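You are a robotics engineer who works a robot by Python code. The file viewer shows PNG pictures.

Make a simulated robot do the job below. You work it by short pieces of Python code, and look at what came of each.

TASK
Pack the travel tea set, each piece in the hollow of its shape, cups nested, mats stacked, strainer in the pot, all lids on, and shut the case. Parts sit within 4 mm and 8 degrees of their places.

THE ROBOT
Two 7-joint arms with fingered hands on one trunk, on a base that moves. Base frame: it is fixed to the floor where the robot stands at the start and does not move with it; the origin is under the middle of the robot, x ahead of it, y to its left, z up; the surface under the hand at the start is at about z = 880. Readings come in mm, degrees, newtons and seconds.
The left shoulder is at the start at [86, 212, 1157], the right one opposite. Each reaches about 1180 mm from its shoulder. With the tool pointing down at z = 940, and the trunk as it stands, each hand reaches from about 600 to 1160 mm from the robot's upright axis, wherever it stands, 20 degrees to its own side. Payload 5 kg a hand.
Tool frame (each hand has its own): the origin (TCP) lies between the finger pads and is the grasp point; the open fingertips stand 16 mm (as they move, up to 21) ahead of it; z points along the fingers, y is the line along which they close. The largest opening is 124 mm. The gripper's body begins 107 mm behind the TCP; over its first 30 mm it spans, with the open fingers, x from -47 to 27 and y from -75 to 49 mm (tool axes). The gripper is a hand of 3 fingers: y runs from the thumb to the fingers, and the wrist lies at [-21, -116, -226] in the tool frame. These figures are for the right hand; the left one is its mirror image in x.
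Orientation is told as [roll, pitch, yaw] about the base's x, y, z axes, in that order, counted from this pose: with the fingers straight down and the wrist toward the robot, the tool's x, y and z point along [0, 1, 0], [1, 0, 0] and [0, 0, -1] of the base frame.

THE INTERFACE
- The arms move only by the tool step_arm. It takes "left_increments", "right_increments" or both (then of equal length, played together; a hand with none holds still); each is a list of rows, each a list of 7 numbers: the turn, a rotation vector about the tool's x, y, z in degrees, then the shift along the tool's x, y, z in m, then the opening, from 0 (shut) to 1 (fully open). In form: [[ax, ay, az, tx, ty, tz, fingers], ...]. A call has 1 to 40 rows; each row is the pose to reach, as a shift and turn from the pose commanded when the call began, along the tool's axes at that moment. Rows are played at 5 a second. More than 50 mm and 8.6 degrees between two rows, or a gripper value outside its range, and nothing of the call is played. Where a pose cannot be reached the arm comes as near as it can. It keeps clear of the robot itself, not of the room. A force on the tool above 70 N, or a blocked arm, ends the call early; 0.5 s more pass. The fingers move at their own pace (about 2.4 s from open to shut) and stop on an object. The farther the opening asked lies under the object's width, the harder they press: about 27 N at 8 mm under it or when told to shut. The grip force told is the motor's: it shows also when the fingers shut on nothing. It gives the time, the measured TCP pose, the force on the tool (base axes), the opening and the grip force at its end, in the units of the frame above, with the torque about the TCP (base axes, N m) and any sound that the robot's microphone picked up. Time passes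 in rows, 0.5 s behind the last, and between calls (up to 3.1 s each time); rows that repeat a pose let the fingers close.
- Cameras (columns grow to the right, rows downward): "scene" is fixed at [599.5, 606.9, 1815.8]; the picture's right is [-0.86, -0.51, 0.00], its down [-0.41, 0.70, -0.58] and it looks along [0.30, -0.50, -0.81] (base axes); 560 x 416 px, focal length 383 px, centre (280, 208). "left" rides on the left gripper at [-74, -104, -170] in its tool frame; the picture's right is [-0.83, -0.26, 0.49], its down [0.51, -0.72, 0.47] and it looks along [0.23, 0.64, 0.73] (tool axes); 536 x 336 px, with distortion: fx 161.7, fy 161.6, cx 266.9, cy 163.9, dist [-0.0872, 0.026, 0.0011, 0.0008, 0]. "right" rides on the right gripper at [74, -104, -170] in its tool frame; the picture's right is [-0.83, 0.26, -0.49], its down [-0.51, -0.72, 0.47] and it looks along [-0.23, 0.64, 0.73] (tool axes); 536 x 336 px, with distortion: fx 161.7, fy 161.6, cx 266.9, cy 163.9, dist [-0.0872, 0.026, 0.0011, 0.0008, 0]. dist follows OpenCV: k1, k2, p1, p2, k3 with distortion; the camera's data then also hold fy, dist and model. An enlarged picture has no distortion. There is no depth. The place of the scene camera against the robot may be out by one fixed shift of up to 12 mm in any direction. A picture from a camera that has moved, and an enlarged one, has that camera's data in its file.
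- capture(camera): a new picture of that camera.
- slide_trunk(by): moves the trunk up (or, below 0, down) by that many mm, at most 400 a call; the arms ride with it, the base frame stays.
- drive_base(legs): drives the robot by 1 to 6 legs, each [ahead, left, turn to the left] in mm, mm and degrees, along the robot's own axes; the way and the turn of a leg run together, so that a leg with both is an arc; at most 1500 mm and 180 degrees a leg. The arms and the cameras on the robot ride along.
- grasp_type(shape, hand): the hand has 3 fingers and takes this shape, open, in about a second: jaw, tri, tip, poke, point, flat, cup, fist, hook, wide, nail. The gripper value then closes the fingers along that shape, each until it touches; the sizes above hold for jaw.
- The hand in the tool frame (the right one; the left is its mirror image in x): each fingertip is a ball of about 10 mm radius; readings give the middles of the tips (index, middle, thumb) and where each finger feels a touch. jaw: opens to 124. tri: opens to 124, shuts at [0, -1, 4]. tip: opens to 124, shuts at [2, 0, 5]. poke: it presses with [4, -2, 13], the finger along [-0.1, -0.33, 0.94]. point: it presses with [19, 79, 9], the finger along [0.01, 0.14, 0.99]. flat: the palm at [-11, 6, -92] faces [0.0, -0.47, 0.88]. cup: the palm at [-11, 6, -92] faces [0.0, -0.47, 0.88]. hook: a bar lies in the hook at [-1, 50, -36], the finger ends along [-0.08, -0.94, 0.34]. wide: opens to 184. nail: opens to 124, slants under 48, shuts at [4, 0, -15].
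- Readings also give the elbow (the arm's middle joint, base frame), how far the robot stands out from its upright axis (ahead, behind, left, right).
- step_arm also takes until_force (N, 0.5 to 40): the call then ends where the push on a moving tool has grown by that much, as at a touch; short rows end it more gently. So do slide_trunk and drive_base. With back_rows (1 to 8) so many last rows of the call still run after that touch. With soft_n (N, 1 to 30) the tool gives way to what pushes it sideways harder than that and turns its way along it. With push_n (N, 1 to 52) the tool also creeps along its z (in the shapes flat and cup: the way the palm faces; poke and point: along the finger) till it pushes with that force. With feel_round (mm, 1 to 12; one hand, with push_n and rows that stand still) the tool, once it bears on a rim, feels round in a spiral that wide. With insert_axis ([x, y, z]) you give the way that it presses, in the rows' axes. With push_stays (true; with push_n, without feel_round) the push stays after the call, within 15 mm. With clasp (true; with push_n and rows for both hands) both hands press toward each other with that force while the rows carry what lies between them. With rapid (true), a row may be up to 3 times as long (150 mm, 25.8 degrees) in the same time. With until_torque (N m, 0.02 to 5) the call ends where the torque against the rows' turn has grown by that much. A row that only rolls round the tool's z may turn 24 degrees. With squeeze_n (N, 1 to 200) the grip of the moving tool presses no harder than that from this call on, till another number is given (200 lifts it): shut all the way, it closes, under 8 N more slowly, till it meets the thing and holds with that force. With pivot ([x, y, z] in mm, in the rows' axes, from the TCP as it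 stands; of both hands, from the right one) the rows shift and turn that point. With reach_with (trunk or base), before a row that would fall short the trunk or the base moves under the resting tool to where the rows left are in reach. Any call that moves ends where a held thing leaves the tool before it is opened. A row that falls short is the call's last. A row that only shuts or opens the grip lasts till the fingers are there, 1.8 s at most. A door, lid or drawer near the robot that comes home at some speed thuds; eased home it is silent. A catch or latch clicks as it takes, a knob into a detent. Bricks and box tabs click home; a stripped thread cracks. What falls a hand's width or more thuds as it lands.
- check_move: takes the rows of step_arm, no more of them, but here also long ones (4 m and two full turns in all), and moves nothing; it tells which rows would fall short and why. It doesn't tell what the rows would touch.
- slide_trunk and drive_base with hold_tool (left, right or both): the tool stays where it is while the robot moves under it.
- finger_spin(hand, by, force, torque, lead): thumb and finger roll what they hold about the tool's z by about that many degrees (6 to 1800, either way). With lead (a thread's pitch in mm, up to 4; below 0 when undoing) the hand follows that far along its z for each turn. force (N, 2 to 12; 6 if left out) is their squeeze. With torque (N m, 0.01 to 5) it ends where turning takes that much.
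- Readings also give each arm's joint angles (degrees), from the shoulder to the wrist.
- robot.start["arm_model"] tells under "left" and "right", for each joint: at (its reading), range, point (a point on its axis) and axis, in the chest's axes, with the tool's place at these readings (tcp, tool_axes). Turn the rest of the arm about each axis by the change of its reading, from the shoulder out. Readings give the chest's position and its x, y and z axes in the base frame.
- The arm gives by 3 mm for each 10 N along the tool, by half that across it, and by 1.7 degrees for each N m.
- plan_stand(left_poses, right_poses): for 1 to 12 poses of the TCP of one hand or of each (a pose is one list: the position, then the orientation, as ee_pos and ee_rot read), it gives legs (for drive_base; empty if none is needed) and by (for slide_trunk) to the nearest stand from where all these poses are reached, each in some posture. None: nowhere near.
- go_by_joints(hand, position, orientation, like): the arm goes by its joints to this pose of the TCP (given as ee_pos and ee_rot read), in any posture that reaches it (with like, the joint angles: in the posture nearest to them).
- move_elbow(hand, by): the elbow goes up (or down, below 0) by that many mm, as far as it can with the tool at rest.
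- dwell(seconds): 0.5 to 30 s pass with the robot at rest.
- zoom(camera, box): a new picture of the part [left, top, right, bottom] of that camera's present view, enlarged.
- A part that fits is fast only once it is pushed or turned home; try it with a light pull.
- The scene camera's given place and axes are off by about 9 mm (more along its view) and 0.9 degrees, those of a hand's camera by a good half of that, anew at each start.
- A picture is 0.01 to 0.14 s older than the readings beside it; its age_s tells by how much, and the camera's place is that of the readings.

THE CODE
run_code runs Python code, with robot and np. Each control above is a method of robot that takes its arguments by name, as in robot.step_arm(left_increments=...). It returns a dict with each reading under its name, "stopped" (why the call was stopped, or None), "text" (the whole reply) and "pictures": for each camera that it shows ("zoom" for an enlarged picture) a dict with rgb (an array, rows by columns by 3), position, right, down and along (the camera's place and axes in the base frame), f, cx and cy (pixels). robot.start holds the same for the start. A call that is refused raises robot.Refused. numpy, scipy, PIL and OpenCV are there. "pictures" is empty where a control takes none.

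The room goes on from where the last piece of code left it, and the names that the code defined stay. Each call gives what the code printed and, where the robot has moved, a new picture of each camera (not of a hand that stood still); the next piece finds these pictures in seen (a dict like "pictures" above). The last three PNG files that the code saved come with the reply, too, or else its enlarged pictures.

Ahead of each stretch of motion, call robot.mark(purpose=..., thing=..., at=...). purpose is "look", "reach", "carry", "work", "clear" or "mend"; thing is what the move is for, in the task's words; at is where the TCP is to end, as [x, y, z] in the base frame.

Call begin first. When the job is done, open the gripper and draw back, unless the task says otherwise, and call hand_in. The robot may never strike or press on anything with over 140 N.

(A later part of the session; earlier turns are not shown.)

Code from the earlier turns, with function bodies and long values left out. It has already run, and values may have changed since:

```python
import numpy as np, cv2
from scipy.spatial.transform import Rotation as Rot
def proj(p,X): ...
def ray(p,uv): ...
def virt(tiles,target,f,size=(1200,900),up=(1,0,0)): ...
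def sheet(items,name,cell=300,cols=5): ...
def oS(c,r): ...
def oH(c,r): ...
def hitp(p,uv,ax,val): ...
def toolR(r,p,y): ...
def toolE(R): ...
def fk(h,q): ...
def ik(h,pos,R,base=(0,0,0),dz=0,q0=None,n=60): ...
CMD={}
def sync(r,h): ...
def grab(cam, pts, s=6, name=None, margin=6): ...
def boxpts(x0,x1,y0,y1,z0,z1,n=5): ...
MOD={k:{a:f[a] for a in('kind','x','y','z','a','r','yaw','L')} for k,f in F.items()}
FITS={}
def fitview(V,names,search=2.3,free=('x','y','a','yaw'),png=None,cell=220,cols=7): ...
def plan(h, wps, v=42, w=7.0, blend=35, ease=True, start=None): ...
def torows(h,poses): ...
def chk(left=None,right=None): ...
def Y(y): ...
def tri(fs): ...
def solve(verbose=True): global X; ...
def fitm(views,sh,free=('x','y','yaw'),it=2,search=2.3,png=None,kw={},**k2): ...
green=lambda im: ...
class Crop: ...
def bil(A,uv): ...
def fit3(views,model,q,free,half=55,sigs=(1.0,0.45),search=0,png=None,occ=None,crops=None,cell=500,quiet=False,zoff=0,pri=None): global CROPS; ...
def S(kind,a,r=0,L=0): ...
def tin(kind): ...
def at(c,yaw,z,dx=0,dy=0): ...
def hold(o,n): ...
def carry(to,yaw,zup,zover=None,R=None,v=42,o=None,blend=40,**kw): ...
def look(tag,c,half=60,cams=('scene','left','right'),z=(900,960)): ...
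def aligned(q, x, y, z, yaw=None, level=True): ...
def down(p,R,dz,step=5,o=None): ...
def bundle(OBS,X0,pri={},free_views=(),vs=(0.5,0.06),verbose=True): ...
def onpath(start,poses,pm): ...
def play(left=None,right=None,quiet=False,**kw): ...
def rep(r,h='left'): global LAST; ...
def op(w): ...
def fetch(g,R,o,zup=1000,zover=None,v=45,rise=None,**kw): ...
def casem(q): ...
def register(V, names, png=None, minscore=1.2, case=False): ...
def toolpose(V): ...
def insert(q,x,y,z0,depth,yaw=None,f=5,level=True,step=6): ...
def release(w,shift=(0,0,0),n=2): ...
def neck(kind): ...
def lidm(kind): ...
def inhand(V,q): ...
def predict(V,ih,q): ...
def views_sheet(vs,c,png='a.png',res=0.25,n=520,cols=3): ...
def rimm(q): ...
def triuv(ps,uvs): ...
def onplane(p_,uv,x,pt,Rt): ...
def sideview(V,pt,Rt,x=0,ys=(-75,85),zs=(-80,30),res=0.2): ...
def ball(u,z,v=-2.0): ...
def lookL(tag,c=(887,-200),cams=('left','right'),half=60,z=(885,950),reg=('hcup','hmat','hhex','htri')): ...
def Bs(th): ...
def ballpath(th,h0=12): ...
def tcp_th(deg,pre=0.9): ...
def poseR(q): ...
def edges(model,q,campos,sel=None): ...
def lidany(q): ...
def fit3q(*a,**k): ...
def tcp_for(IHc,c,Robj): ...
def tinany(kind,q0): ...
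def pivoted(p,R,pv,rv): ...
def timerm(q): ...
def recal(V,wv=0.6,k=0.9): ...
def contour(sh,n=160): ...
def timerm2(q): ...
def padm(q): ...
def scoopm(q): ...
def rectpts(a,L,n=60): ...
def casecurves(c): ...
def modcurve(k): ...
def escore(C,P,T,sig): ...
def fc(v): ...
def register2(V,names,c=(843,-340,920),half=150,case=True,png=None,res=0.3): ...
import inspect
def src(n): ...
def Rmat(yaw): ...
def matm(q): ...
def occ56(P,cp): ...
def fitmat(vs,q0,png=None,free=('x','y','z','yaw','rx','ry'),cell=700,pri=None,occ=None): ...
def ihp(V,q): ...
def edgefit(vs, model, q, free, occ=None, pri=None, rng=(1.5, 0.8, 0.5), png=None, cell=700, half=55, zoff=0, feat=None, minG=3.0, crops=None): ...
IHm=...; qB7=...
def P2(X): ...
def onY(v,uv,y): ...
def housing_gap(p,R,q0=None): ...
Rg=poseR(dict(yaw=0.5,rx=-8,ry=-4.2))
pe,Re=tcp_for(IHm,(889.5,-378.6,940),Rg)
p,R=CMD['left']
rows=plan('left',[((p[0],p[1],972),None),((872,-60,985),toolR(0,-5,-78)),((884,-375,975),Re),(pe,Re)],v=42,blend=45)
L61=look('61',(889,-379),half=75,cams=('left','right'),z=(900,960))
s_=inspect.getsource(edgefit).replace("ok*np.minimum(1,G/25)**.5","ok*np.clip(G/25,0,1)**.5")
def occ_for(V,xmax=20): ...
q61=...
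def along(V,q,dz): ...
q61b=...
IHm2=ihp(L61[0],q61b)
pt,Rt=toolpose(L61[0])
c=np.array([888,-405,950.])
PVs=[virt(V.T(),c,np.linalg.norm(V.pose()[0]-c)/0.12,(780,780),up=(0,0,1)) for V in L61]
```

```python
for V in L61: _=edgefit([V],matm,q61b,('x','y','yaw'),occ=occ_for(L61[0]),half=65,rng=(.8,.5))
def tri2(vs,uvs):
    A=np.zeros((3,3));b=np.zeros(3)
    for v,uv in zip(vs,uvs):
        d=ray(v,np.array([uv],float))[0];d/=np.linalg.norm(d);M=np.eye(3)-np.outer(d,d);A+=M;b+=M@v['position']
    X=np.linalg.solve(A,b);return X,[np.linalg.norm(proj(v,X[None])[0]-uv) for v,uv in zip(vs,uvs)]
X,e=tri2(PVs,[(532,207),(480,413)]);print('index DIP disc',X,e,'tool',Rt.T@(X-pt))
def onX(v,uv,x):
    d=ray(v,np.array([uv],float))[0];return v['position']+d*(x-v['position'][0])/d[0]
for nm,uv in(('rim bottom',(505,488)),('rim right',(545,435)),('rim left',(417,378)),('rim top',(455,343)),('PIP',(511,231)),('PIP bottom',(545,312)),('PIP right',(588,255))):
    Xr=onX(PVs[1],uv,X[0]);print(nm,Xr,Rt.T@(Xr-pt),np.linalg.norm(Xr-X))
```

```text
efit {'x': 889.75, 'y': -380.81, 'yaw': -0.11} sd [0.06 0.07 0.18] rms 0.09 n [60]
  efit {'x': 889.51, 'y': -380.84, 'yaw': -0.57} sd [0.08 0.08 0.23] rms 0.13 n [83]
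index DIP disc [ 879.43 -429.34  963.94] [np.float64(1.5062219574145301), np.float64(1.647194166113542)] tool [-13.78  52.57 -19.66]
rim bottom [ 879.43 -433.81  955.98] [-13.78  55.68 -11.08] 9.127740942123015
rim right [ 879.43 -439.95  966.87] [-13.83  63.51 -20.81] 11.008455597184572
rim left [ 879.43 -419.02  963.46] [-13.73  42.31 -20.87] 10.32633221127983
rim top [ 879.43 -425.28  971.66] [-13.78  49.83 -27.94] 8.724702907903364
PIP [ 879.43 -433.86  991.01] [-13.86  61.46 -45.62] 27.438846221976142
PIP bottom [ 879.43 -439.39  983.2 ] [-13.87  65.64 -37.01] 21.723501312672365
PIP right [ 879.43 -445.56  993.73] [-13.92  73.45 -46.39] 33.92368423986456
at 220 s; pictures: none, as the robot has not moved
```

```python
def goto_obj(q,x,y,z,dyaw=0,D=None):
    D=Rot.from_euler('z',dyaw,degrees=True).as_matrix() if D is None else D
    p,R=CMD['left'];o=np.array([q['x'],q['y'],q['z']]);return np.array([x,y,z])+D@(p-o),D@R
p1,R1_=goto_obj(q61b,889.3,-378.3,922.5,1.15)
p,R=CMD['left']
rows=[(p+(p1-p)*[a,a,b],R1_,0.0) for a,b in((.6,.25),(1,.6),(1,.85),(1,1))]
r=play(rows)
def seemat(tag,IH,q,free=('x','y','z','yaw','rx','ry'),png='a.png',rng=(1.5,1.0,.6,.5)):
    vs=look(tag,(889,-379),half=75,cams=('left','right'),z=(900,960))
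    for V in vs: register2(V,['hcup','hmat','hpot'])
    q=predict(vs[0],IH,q)
    q=edgefit(vs,matm,q,free,occ=occ_for(vs[0]),png=png,cell=780,half=55,rng=rng);ihp(vs[0],q)
    for V in vs: edgefit([V],matm,q,('x','y','yaw'),occ=occ_for(vs[0]),half=55,rng=(.8,.5))
    return vs,q
L62,q62=seemat('62',IHm2,q61b)
```

```text
t 220.8 stopped: None
  ee_pos [890.9, -377.7, 917.3];  ee_rot [-0.3, -9.5, -89.0];  ft_force [0.5, 0.2, -0.4];  wrist_torque [0.04, -0.03, -0.01];  gripper_width 51.9;  grasp_force 25.4;  fingertips [[-3.7, 33.7, -11.6], [12.7, -3.4, -70.8], [-3.9, -34.6, -13.3]];  touch [[3.6, 29.3, -3.0], None, [1.4, -28.9, -0.6]];  joint angles [118.8, 11.5, -88.7, 75.1, 110.8, -48.8, -34.7];  elbow [681.9, 156.7, 1124.6];
  cmd [ 892.44 -377.75  915.96] [  0.01  -9.24 -88.62] meas-cmd [-1.54  0.05  1.34]
L62 reg2 [-1.23  0.76  1.57 -0.01  0.02  0.02]
R62 reg2 [-0.1   0.68 -0.37 -0.03  0.01 -0.02]
  predicted [ 889.05 -377.1   922.11] [-8.98 -5.28 -0.18]
  efit {'x': 888.91, 'y': -377.26, 'z': 922.17, 'yaw': 3.21, 'rx': -8.89, 'ry': -5.61} sd [0.06 0.05 0.05 0.16 0.11 0.15] rms 0.22 n [79, 85]
  in hand [-3.45  1.03 -4.11] [-179.7     5.37   -1.06]
  efit {'x': 889.08, 'y': -377.25, 'yaw': 3.3} sd [0.06 0.07 0.18] rms 0.23 n [69]
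  efit {'x': 888.82, 'y': -377.25, 'yaw': 3.07} sd [0.07 0.08 0.21] rms 0.13 n [87]
at 221 s; pictures: scene, left, a.png
```

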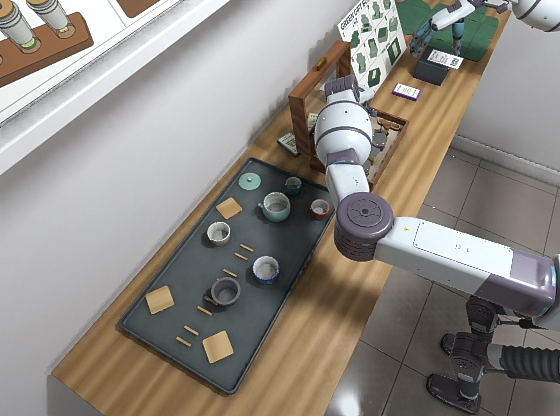

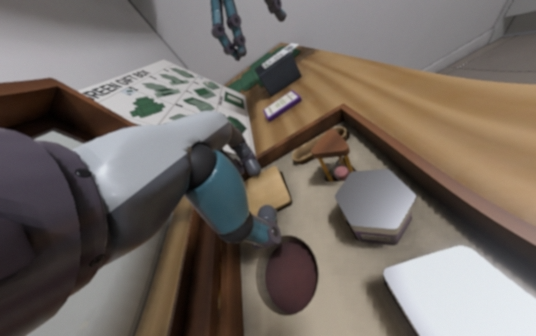

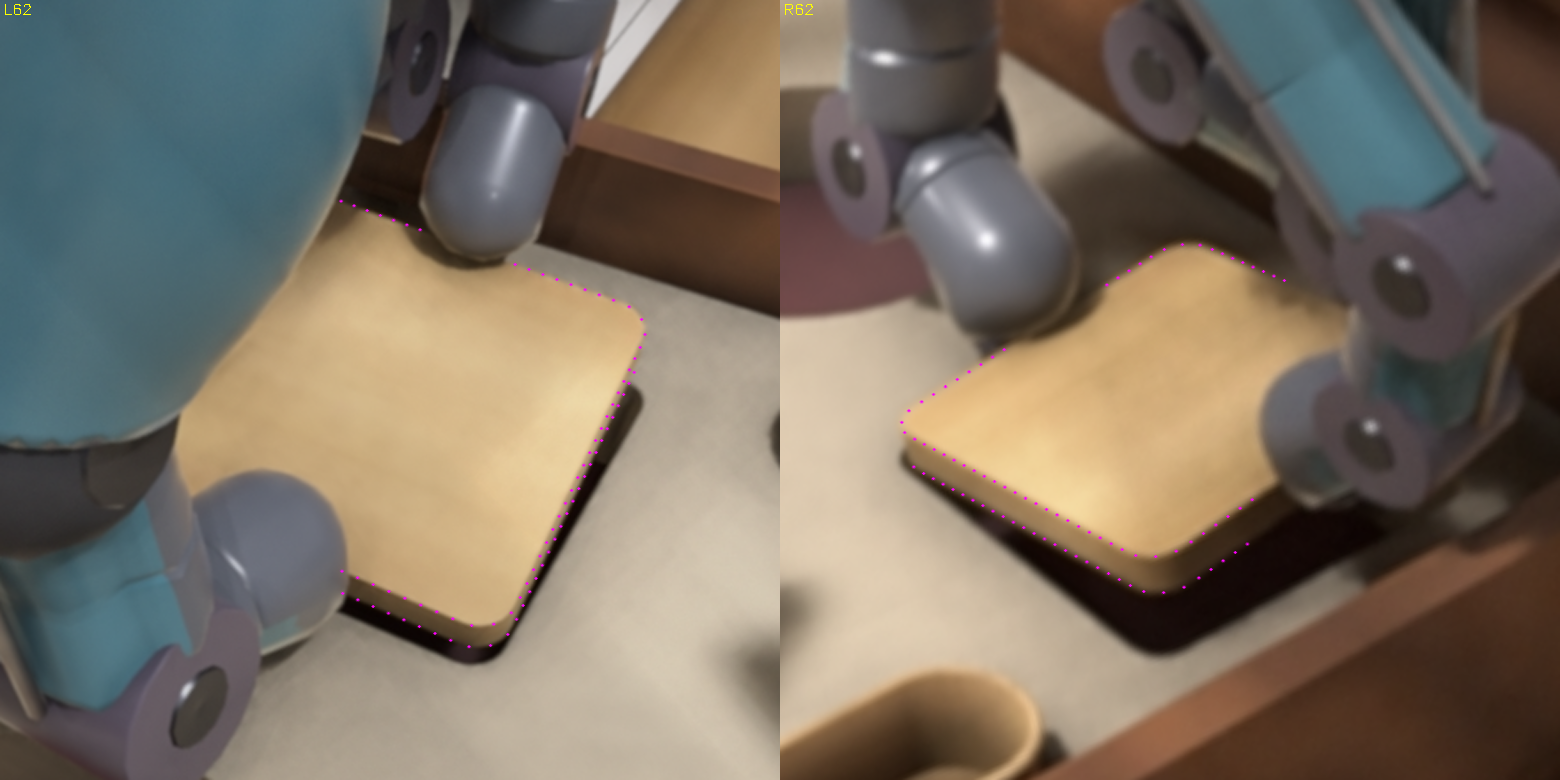

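```python
def predict(V,ih,q):
    pt,Rt=toolpose(V);x=pt+Rt@ih[0];R=Rt@ih[1];yaw,rx,ry=Rot.from_matrix(R).as_euler('zxy',degrees=True)
    out=dict(q,x=x[0],y=x[1],z=x[2],yaw=yaw,rx=rx,ry=ry);print('  predicted',x,np.array([rx,ry,yaw]));return out
L63,q63=seemat('63',inhand(L62[0],q62),q62)
print(L63[0].full.get('age_s'),L63[0].full.keys())
```

```text
L63 reg2 [-1.24  0.77  1.54 -0.01  0.02  0.03]
R63 reg2 [-0.1   0.68 -0.35 -0.04  0.01 -0.02]
  predicted [ 888.91 -377.24  922.2 ] [-8.9  -5.61  3.21]
  efit {'x': 888.88, 'y': -377.25, 'z': 922.19, 'yaw': 3.22, 'rx': -8.91, 'ry': -5.63} sd [0.07 0.06 0.05 0.17 0.11 0.15] rms 0.24 n [80, 86]
  in hand [-3.48  1.04 -4.1 ] [-179.71    5.39   -1.08]
  efit {'x': 889.07, 'y': -377.27, 'yaw': 3.3} sd [0.06 0.07 0.18] rms 0.22 n [68]
  efit {'x': 888.77, 'y': -377.26, 'yaw': 3.07} sd [0.07 0.08 0.21] rms 0.12 n [86]
0.031 dict_keys(['position', 'right', 'down', 'along', 'f', 'cx', 'cy', 'fy', 'dist', 'model', 'age_s', 'rgb'])
at 221 s; pictures: a.png
```

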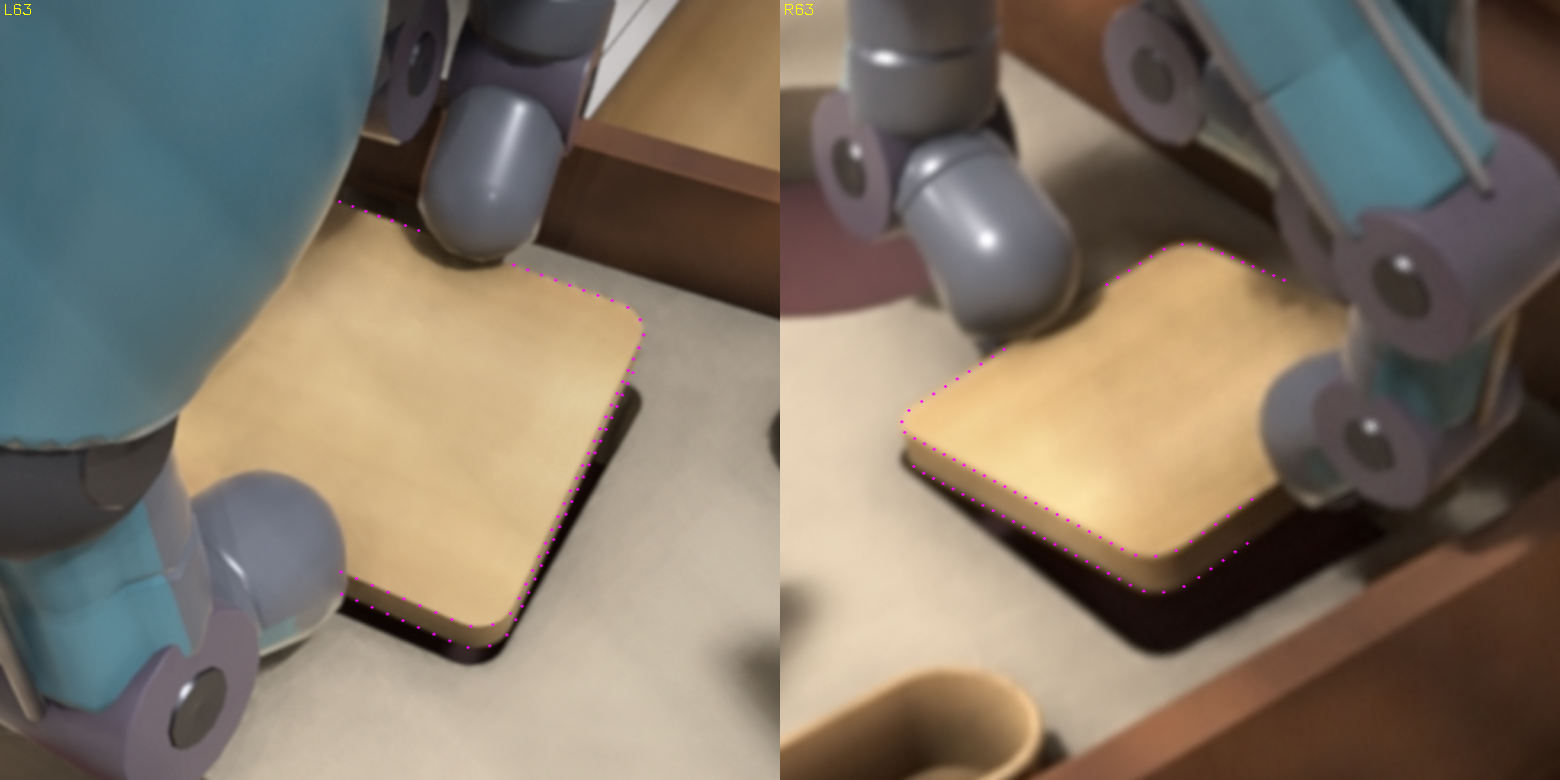

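```python
p1,R1_=goto_obj(q63,889.3,-378.3,921.6,0.85-q63['yaw'])
r=play([(p1,R1_,0.0)]*3,squeeze_n=8)
L64,q64=seemat('64',inhand(L63[0],q63),q63)
```

```text
t 221.9 stopped: None
  ee_pos [891.8, -378.6, 916.8];  ee_rot [-0.2, -9.4, -90.9];  ft_force [0.5, -0.1, 0.1];  wrist_torque [-0.01, -0.01, 0.0];  gripper_width 51.5;  grasp_force 8.2;  fingertips [[-3.7, 33.7, -11.6], [12.7, -3.4, -70.8], [-2.3, -34.8, -12.8]];  touch [[3.9, 29.1, -1.9], None, [2.7, -28.7, -2.3]];  joint angles [118.2, 10.9, -87.7, 73.7, 111.9, -50.6, -37.6];  elbow [684.0, 148.3, 1121.7];
  cmd [ 892.84 -378.94  915.36] [  0.01  -9.24 -91.  ] meas-cmd [-1.04  0.34  1.44]
L64 reg2 [-1.03  0.85  1.05 -0.01  0.04  0.03]
R64 reg2 [-0.3   0.54 -0.28 -0.03 -0.   -0.02]
  predicted [ 889.17 -378.88  921.93] [-9.11 -5.36  1.25]
  efit {'x': 889.65, 'y': -378.85, 'z': 922.17, 'yaw': -0.02, 'rx': -8.88, 'ry': -5.83} sd [0.07 0.06 0.05 0.16 0.11 0.15] rms 0.23 n [77, 87]
  in hand [-3.01  1.06 -4.34] [-179.36    5.84    0.28]
  efit {'x': 889.86, 'y': -378.86, 'yaw': 0.1} sd [0.05 0.07 0.17] rms 0.12 n [63]
  efit {'x': 889.57, 'y': -378.81, 'yaw': -0.08} sd [0.06 0.08 0.19] rms 0.11 n [87]
at 222 s; pictures: scene, a.png
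```

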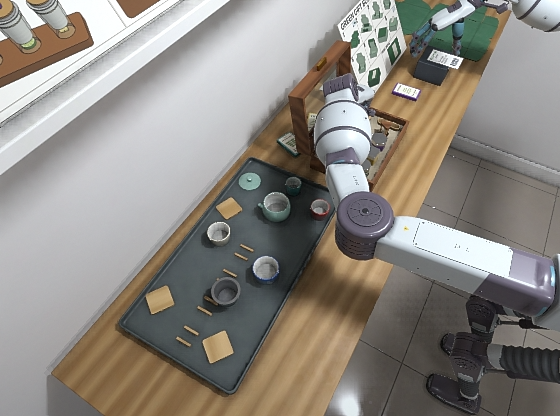

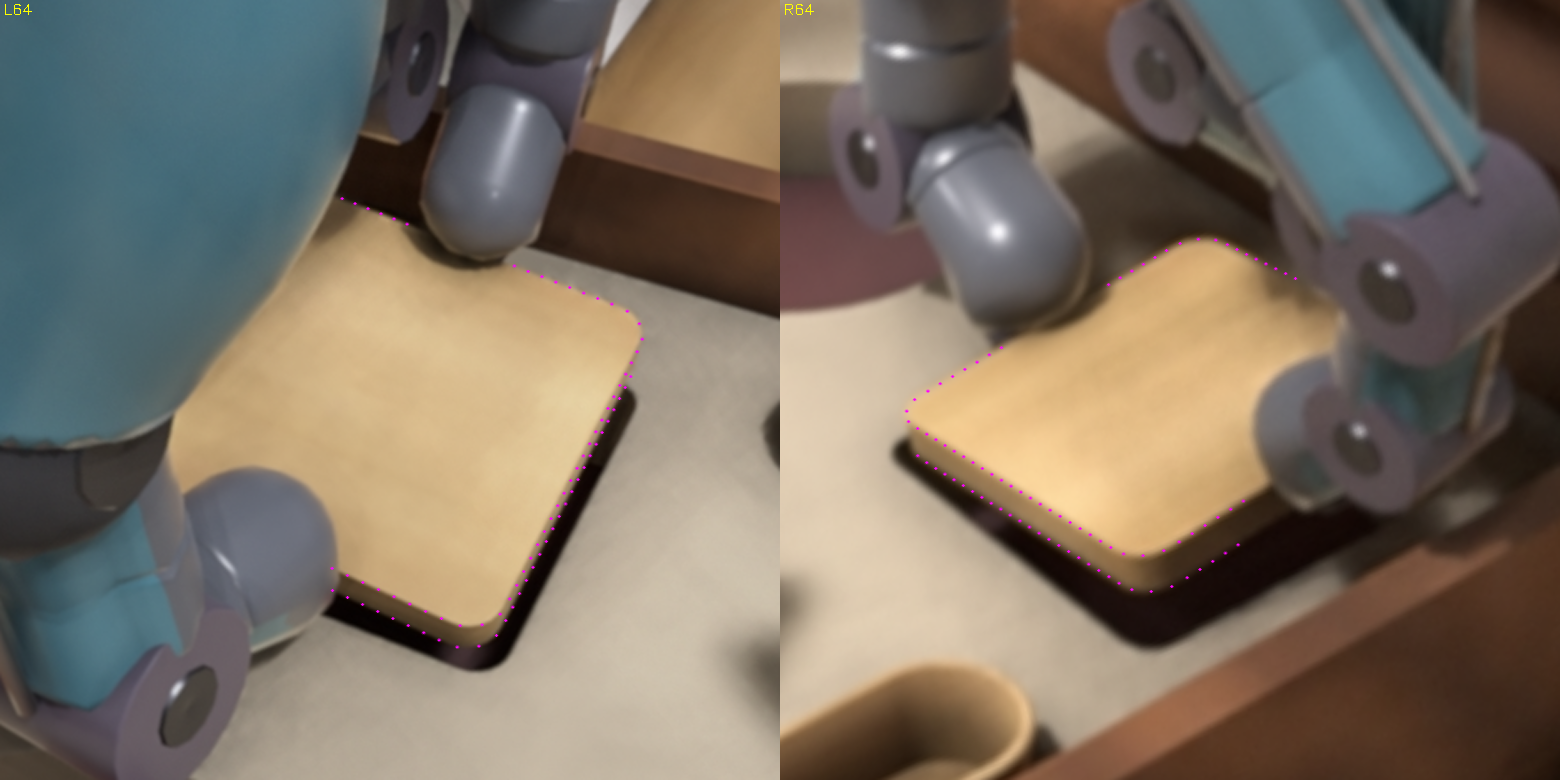

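```python
p1,R1_=goto_obj(q64,889.35,-378.45,917.4,0.6)
p,R=CMD['left']
r=play([(p+(p1-p)*[1,1,.3],R1_,0.0),(p+(p1-p)*[1,1,.7],R1_,0.0),(p1,R1_,0.0)])
L65,q65=seemat('65',inhand(L64[0],q64),q64)
```

```text
t 222.8 stopped: None
  ee_pos [892.1, -378.9, 911.3];  ee_rot [-0.2, -9.4, -90.4];  ft_force [-0.7, 0.0, 0.3];  wrist_torque [0.04, -0.02, 0.02];  gripper_width 51.5;  grasp_force 8.1;  fingertips [[-1.2, 33.8, -10.4], [12.7, -3.4, -70.8], [-2.4, -35.2, -14.2]];  touch [[4.3, 29.9, -1.9], None, [3.0, -27.9, -2.3]];  joint angles [118.4, 11.1, -88.7, 74.1, 112.1, -49.5, -37.3];  elbow [682.0, 147.7, 1122.1];
  cmd [ 892.55 -378.5   910.59] [  0.01  -9.24 -90.4 ] meas-cmd [-0.45 -0.4   0.71]
L65 reg2 [-0.8   0.44  1.04 -0.    0.04  0.01]
R65 reg2 [-0.07  0.65 -0.3  -0.03  0.   -0.02]
  predicted [ 889.31 -378.59  916.79] [-8.84 -5.9   0.45]
  efit {'x': 889.54, 'y': -378.83, 'z': 917.08, 'yaw': 0.56, 'rx': -7.88, 'ry': -6.32} sd [0.07 0.06 0.06 0.16 0.12 0.16] rms 0.25 n [77, 82]
  in hand [-2.77  1.34 -4.58] [-178.41    6.27    0.24]
  efit {'x': 889.68, 'y': -378.83, 'yaw': 0.69} sd [0.06 0.08 0.2 ] rms 0.25 n [67]
  efit {'x': 889.47, 'y': -378.84, 'yaw': 0.51} sd [0.07 0.08 0.22] rms 0.13 n [81]
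at 223 s; pictures: scene, left, a.png
```

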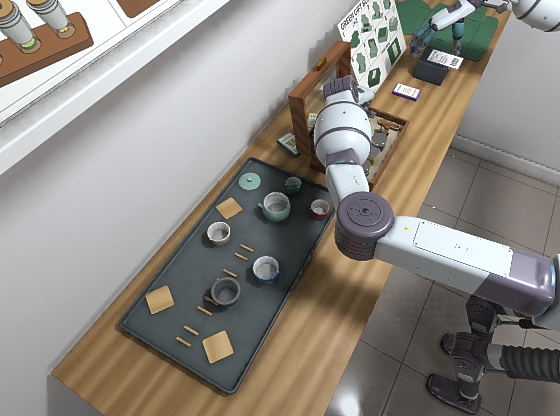

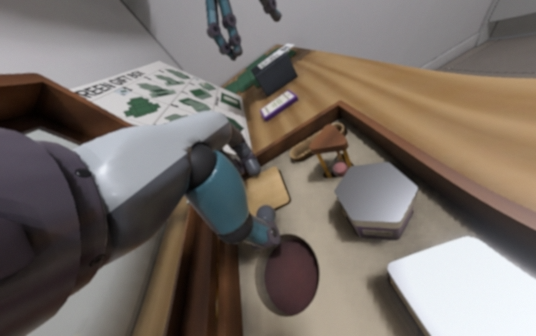

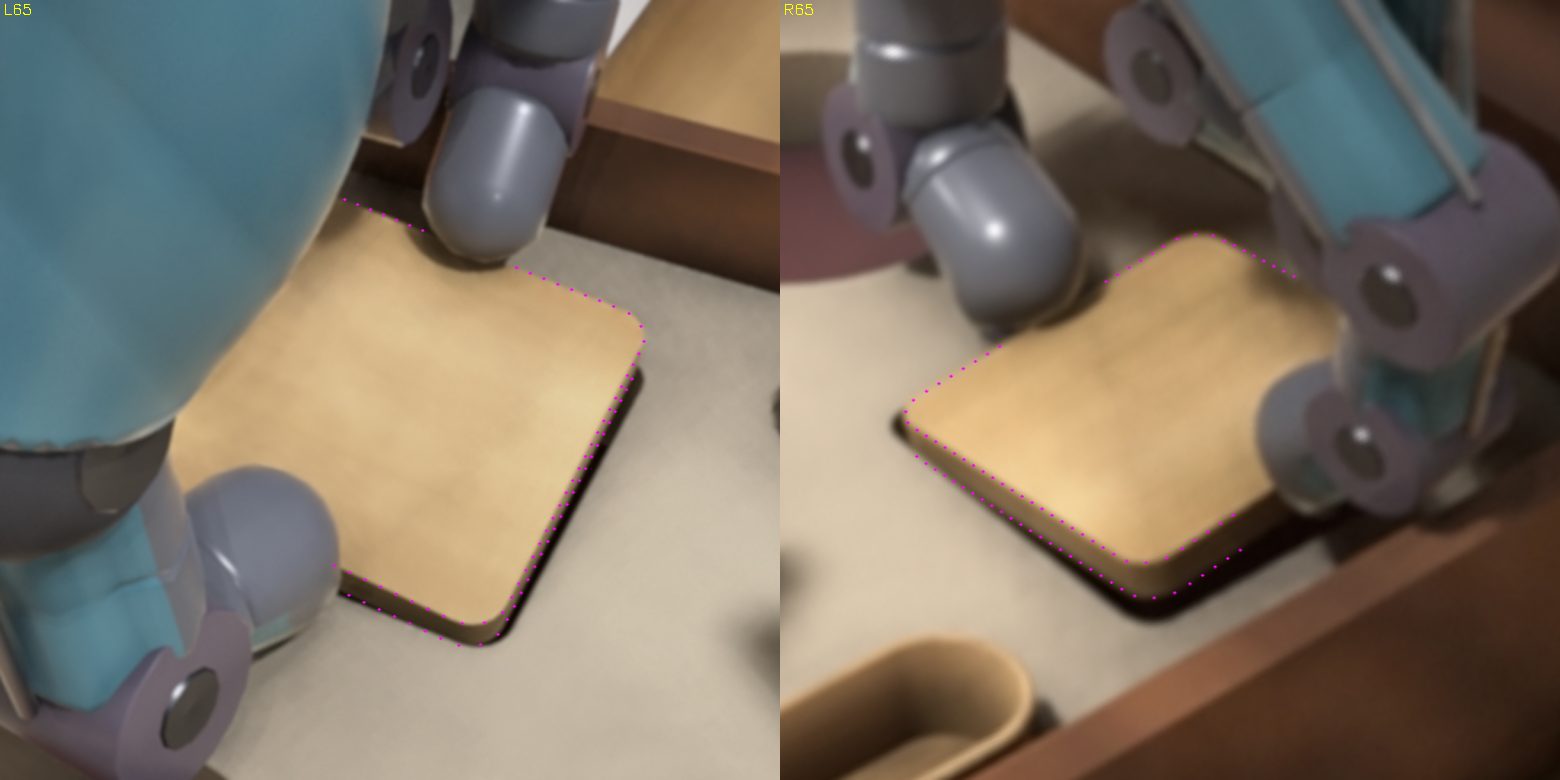

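```python
p,R=CMD['left'];p1=p+[-0.45,0.6,0.2]
robot.mark(purpose='clear',thing='mat',at=list(map(float,p1+[0,0,4])))
r=play([(p1,R,0.0),(p1,R,0.0),(p1,R,op(55.5)),(p1+[0,0,1.5],R,op(55.5)),(p1+[0,0,4],R,op(55.5))],squeeze_n=8)
L66=look('66',(889,-379),half=75,cams=('left','right'),z=(885,960))
for V in L66: register2(V,['hcup','hmat','hpot'])
views_sheet(L66,(889,-379,905),'a.png',res=0.15,n=780,cols=2)
```

```text
t 224.7 stopped: None
  ee_pos [891.1, -378.4, 915.9];  ee_rot [-0.1, -9.3, -90.4];  ft_force [-0.5, -1.3, 1.8];  wrist_torque [0.08, -0.01, -0.02];  gripper_width 56.1;  grasp_force 0.0;  fingertips [[-1.8, 37.4, -7.7], [12.0, -4.1, -68.0], [0.4, -38.0, -9.4]];  touch [None, None, [5.9, -34.3, 3.9]];  joint angles [118.8, 11.0, -88.6, 74.1, 112.1, -49.8, -37.0];  elbow [684.5, 149.5, 1124.3];
  cmd [ 892.1  -377.9   914.79] [  0.01  -9.24 -90.4 ] meas-cmd [-1.   -0.5   1.11]
L66 reg2 [-0.91  1.85  0.75 -0.03  0.01 -0.03]
R66 reg2 [-0.09  0.66 -0.34 -0.03  0.01 -0.01]
at 225 s; pictures: scene, left, a.png
```

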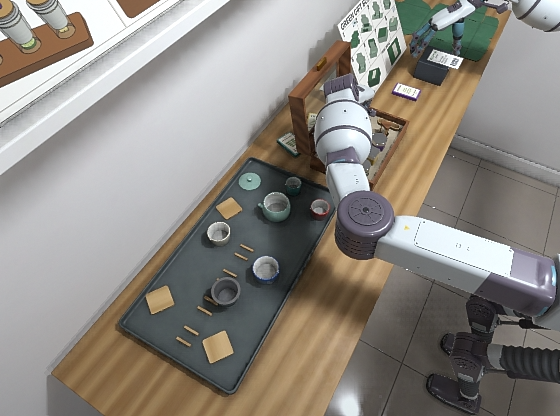

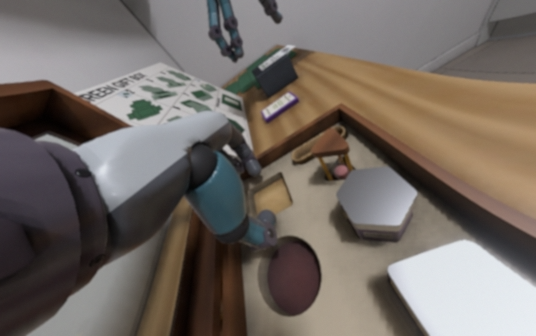

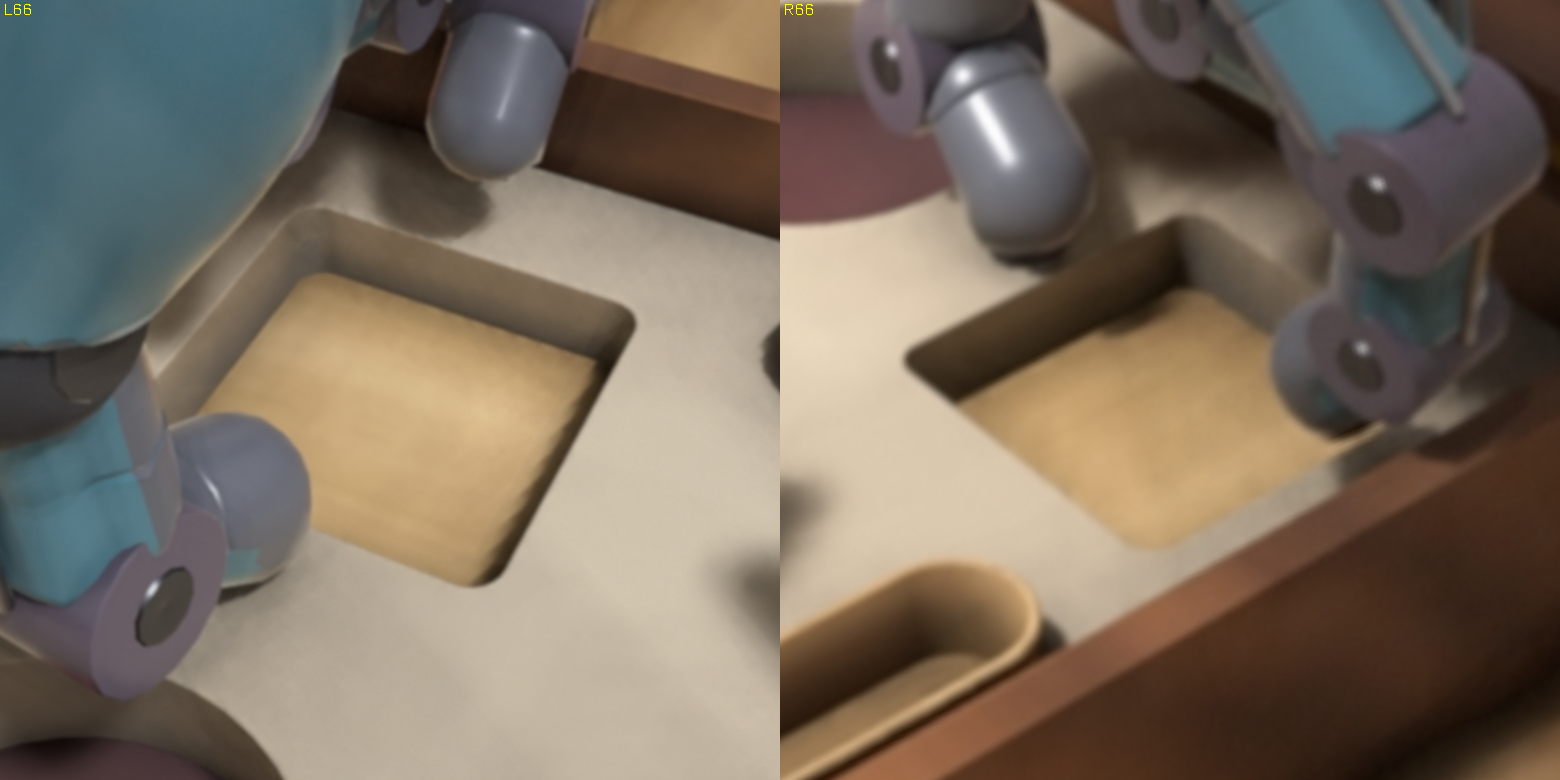

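```python
IHM=(np.array([0.5,1.0,-4.3]),IHm2[1])
def goto_mat(k,yaw,tag,via):
    m=MOD[k];Rn=Y(yaw);c=np.array([m['x'],m['y'],0])-Rn[:,0]*0.5+Rn[:,1]*0.6;c[2]=0
    p,R=CMD['left']
    rows=plan('left',[((p[0]-3,p[1]+3,980),None)]+via+[(c+[0,0,975],Rn),(c+[0,0,905],Rn)],v=45,w=8,blend=45)
    print(len(rows));t=chk(rows)
    if 'every row is in reach' not in t: return
    robot.mark(purpose='reach',thing='mat',at=list(map(float,c+[0,0,887])))
    r=play(rows,squeeze_n=200)
    V=grab('left',boxpts(m['x']-50,m['x']+50,m['y']-50,m['y']+50,885,905),6,'L'+tag);pt,Rt=toolpose(V)
    def occ(P,cp): L=(P-pt)@Rt;return ((L[:,1]<-15)&(L[:,0]>-9))|(L[:,0]>26)
    q=dict(x=m['x'],y=m['y'],z=892.5,yaw=yaw+90,rx=0,ry=0,a=29.05,r=5.4,h=5.8)
    q=fit3([V],matm,q,('x','y','yaw'),occ=occ,quiet=True,sigs=(1.6,1.0))
    q=edgefit([V],matm,q,('x','y','z','yaw'),occ=occ,png='a.png',cell=800);ihp(V,q);print('tool',pt,toolE(Rt))
    return V,q
L67,qD=goto_mat('matD',-33.6,'67',[((865,-60,990),toolR(0,-4,-75))])
```

```text
24
every row is in reach
left fingertips at the last pose, as now bent (base frame): [[891.0, 450.0, 914.0], [865.0, 485.0, 974.0], [829.0, 493.0, 915.0]]
t 230.0 stopped: None
  ee_pos [861.2, 472.9, 905.7];  ee_rot [0.0, 0.1, -33.9];  ft_force [0.6, -0.9, -0.6];  wrist_torque [0.04, 0.0, -0.01];  gripper_width 56.9;  grasp_force 0.0;  fingertips [[-2.0, 38.5, -8.3], [13.0, -4.7, -57.5], [-2.0, -38.1, -8.9]];  touch None;  joint angles [121.7, 78.9, -91.9, 83.7, 110.7, -55.8, -35.9];  elbow [334.9, 557.4, 1154.0];
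  cmd [860.5  472.07 905.  ] [  0.    0.  -33.6] meas-cmd [0.7  0.83 0.7 ]
  efit {'x': 859.4, 'y': 471.18, 'z': 892.82, 'yaw': 56.45} sd [0.2  0.07 0.32 0.14] rms 0.08 n [87]
  in hand [-0.57 -0.36 13.91] [179.82  -0.29  -0.36]
tool [860.02 471.37 906.73] [  0.29   0.19 -33.91]
at 230 s; pictures: scene, left, a.png
```

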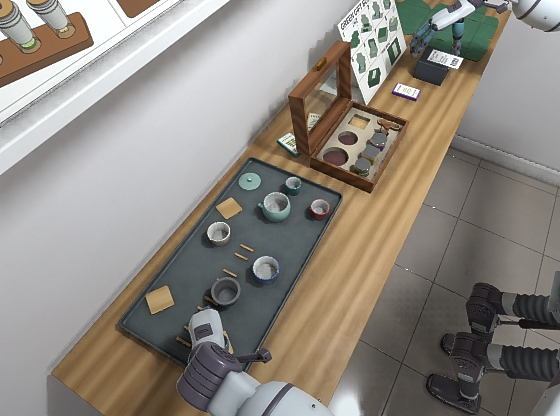

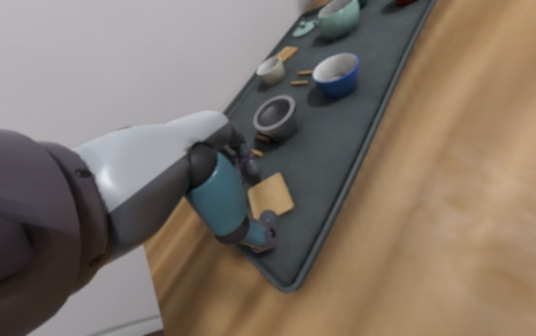

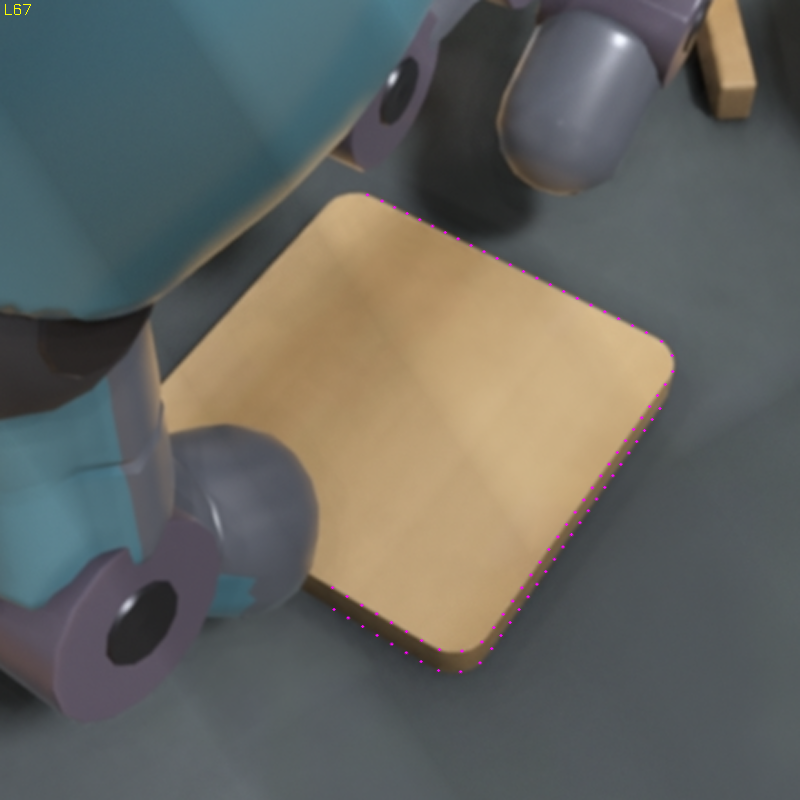

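```python
def grip_mat(V,q,tag,xt=1.0):
    a,b=inhand(V,q);p,R=CMD['left'];pt,Rt=toolpose(V)
    dyaw=((q['yaw']-toolE(Rt)[2]+45)%90)-45;R2=Rot.from_euler('z',dyaw*0.8,degrees=True).as_matrix()@R
    c=p+R[:,0]*(a[0]-xt)+R[:,1]*(a[1]+0.4);z0=p[2]-a[2];c[2]=0   # z0: TCP height level with the mat's top
    rows=[(c+[0,0,z0+dz],R2,o) for dz,o in((7,op(56)),(2.5,op(56)),(-1.5,op(56)),(-5.5,op(53)),(-9.5,op(50)),(-13.5,op(46)),(-15.4,op(41)),(-15.4,0),(-15.4,0))]
    r=play(rows,squeeze_n=10)
    robot.mark(purpose='carry',thing='mat',at=[886.,-379.,911.])
    r=play([(c+[0,0,z0+dz],R2,0.0) for dz in(-10.4,-6.4,-4.4,-2.4,-0.4,2,5,9)])
    V2=grab('left',boxpts(q['x']-50,q['x']+50,q['y']-50,q['y']+50,885,915),6,'L'+tag)
    q2=predict(V2,(np.array([xt,0.8,-4.3]),IHm2[1]),q);pt,Rt=toolpose(V2)
    pri=lambda s:np.array([(inhand(V2,s)[0][2]+4.3)/0.5,(inhand(V2,s)[0][1]-0.9)/0.7])
    q2=fit3([V2],matm,q2,('x','y','yaw'),occ=occ_for(V2),quiet=True,sigs=(1.6,1.0))
    q2=edgefit([V2],matm,q2,('x','y','z','yaw','rx','ry'),occ=occ_for(V2),png='a.png',cell=800,pri=pri,rng=(1.5,1.0,.6,.5))
    return V2,q2,ihp(V2,q2)
L68,qD2,IHD=grip_mat(L67,qD,'68')
```

```text
t 231.9 stopped: None
  ee_pos [860.5, 470.3, 885.2];  ee_rot [0.2, -0.2, -33.4];  ft_force [0.5, -0.4, 13.3];  wrist_torque [-0.07, -0.05, 0.02];  gripper_width 51.1;  grasp_force 5.5;  fingertips [[-2.5, 34.1, -13.8], [13.1, -3.7, -64.0], [-2.3, -35.3, -14.1]];  touch [[-5.9, 30.4, -2.8], None, [2.9, -30.2, -2.3]];  joint angles [121.9, 78.8, -95.0, 83.9, 111.5, -52.5, -36.4];  elbow [338.9, 555.7, 1152.5];
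  cmd [859.67 470.74 875.69] [  0.     0.   -33.31] meas-cmd [ 0.83 -0.44  9.51]
t 233.7 stopped: None
  ee_pos [860.5, 470.4, 902.4];  ee_rot [0.2, 0.1, -33.3];  ft_force [0.0, 0.8, -1.1];  wrist_torque [-0.02, 0.01, 0.02];  gripper_width 50.6;  grasp_force 10.0;  fingertips [[-2.5, 34.1, -13.8], [12.6, -2.8, -71.5], [-2.7, -35.1, -14.1]];  touch [[3.2, 28.7, -3.9], None, [1.4, -29.0, -2.7]];  joint angles [122.8, 79.0, -93.7, 84.1, 110.7, -54.8, -35.3];  elbow [334.8, 557.3, 1156.2];
  cmd [859.67 470.74 900.09] [  0.     0.   -33.31] meas-cmd [ 0.83 -0.34  2.31]
  predicted [860.31 472.98 906.32] [ 4.78 -2.56 55.09]
  efit {'x': 859.63, 'y': 472.02, 'z': 909.91, 'yaw': 56.76, 'rx': 2.51, 'ry': -0.61} sd [0.67 0.13 1.03 0.21 0.57 0.43] rms 0.11 n [70]
  in hand [-0.16  0.75 -7.9 ] [-179.27    2.15   -0.12]
at 234 s; pictures: scene, left, a.png
```

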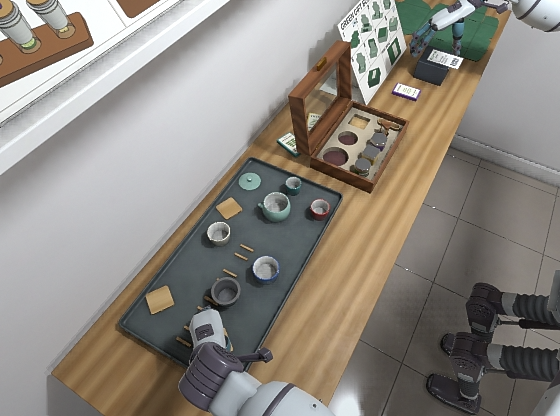

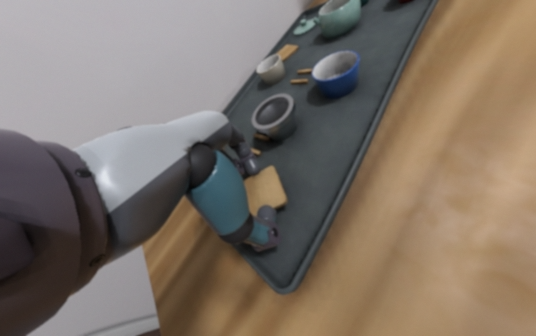

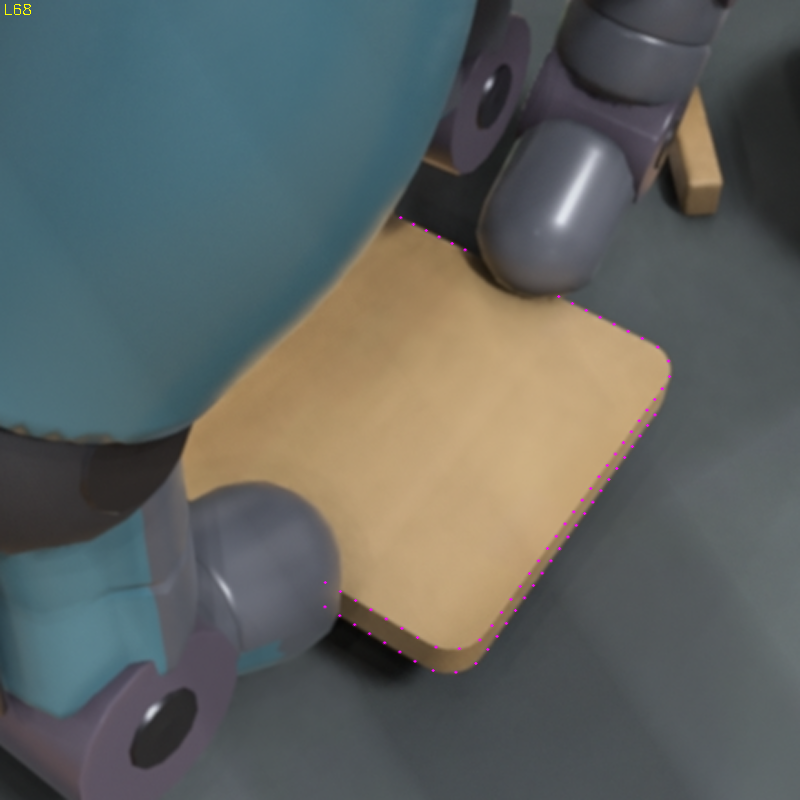

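```python
def carry_mat(IH,q,tag,via,roll=-1.0):
    ihyaw=Rot.from_matrix(IH[1]).as_euler('xyz',degrees=True)[2]
    Re=toolR(roll,-9.2,-89.6);Ro=Re@IH[1];yaw=Rot.from_matrix(Ro).as_euler('zxy',degrees=True)[0]
    Re=Rot.from_euler('z',0.7-yaw,degrees=True).as_matrix()@Re;pe=np.array([889.4,-378.2,926.0])-Re@IH[0]-[0,0,1.5]
    print(pe,toolE(Re),housing_gap(pe,Re)[0]);p,R=CMD['left']
    rows=plan('left',[((p[0],p[1],972),None)]+via+[((884,-375,975),Re),(pe,Re)],v=45,w=8,blend=45)
    print(len(rows));t=chk(rows)
    if 'every row is in reach' not in t: return
    r=play(rows)
    return seemat(tag,IH,q,rng=(2.0,1.5,1.0,.6,.5))
IHD=(np.array([0.9,1.3,-5.6]),IHD[1])
L69,q69=carry_mat(IHD,dict(qD2,h=6.0),'69',[((862,-60,985),toolR(0,-5,-78))])
```

```text
[ 888.4  -377.82  918.78] [ -1.    -9.2  -89.61] 11.406024767415985
24
every row is in reach
left fingertips at the last pose, as now bent (base frame): [[886.0, -409.0, 939.0], [902.0, -363.0, 990.0], [885.0, -341.0, 929.0]]
t 239.0 stopped: None
  ee_pos [887.8, -378.5, 922.1];  ee_rot [-1.2, -9.1, -89.6];  ft_force [0.5, -0.1, 0.0];  wrist_torque [0.01, 0.04, -0.03];  gripper_width 50.6;  grasp_force 10.4;  fingertips [[-2.5, 34.1, -13.8], [12.6, -2.8, -71.5], [-2.3, -35.4, -13.9]];  touch [[2.8, 28.6, -4.0], None, [3.2, -29.2, -2.7]];  joint angles [118.9, 11.2, -89.0, 74.6, 112.4, -49.7, -35.7];  elbow [684.2, 151.8, 1130.1];
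  cmd [ 888.4  -377.82  918.78] [ -1.    -9.2  -89.61] meas-cmd [-0.6  -0.68  3.32]
L69 reg2 [-2.31  0.07  1.01  0.01 -0.    0.01]
R69 reg2 [-0.25  0.38 -0.23 -0.03  0.   -0.02]
  predicted [ 889.01 -377.98  926.31] [-8.42 -1.34  0.81]
  efit {'x': 888.33, 'y': -377.14, 'z': 928.44, 'yaw': 0.84, 'rx': -7.9, 'ry': -7.19} sd [0.05 0.06 0.06 0.14 0.13 0.16] rms 0.16 n [68, 77]
  in hand [ 0.19  0.81 -7.82] [-178.76    7.93    0.78]
  efit {'x': 888.35, 'y': -377.14, 'yaw': 0.93} sd [0.07 0.08 0.21] rms 0.21 n [68]
  efit {'x': 888.31, 'y': -377.16, 'yaw': 0.8} sd [0.07 0.09 0.21] rms 0.11 n [79]
at 239 s; pictures: scene, left, a.png
```

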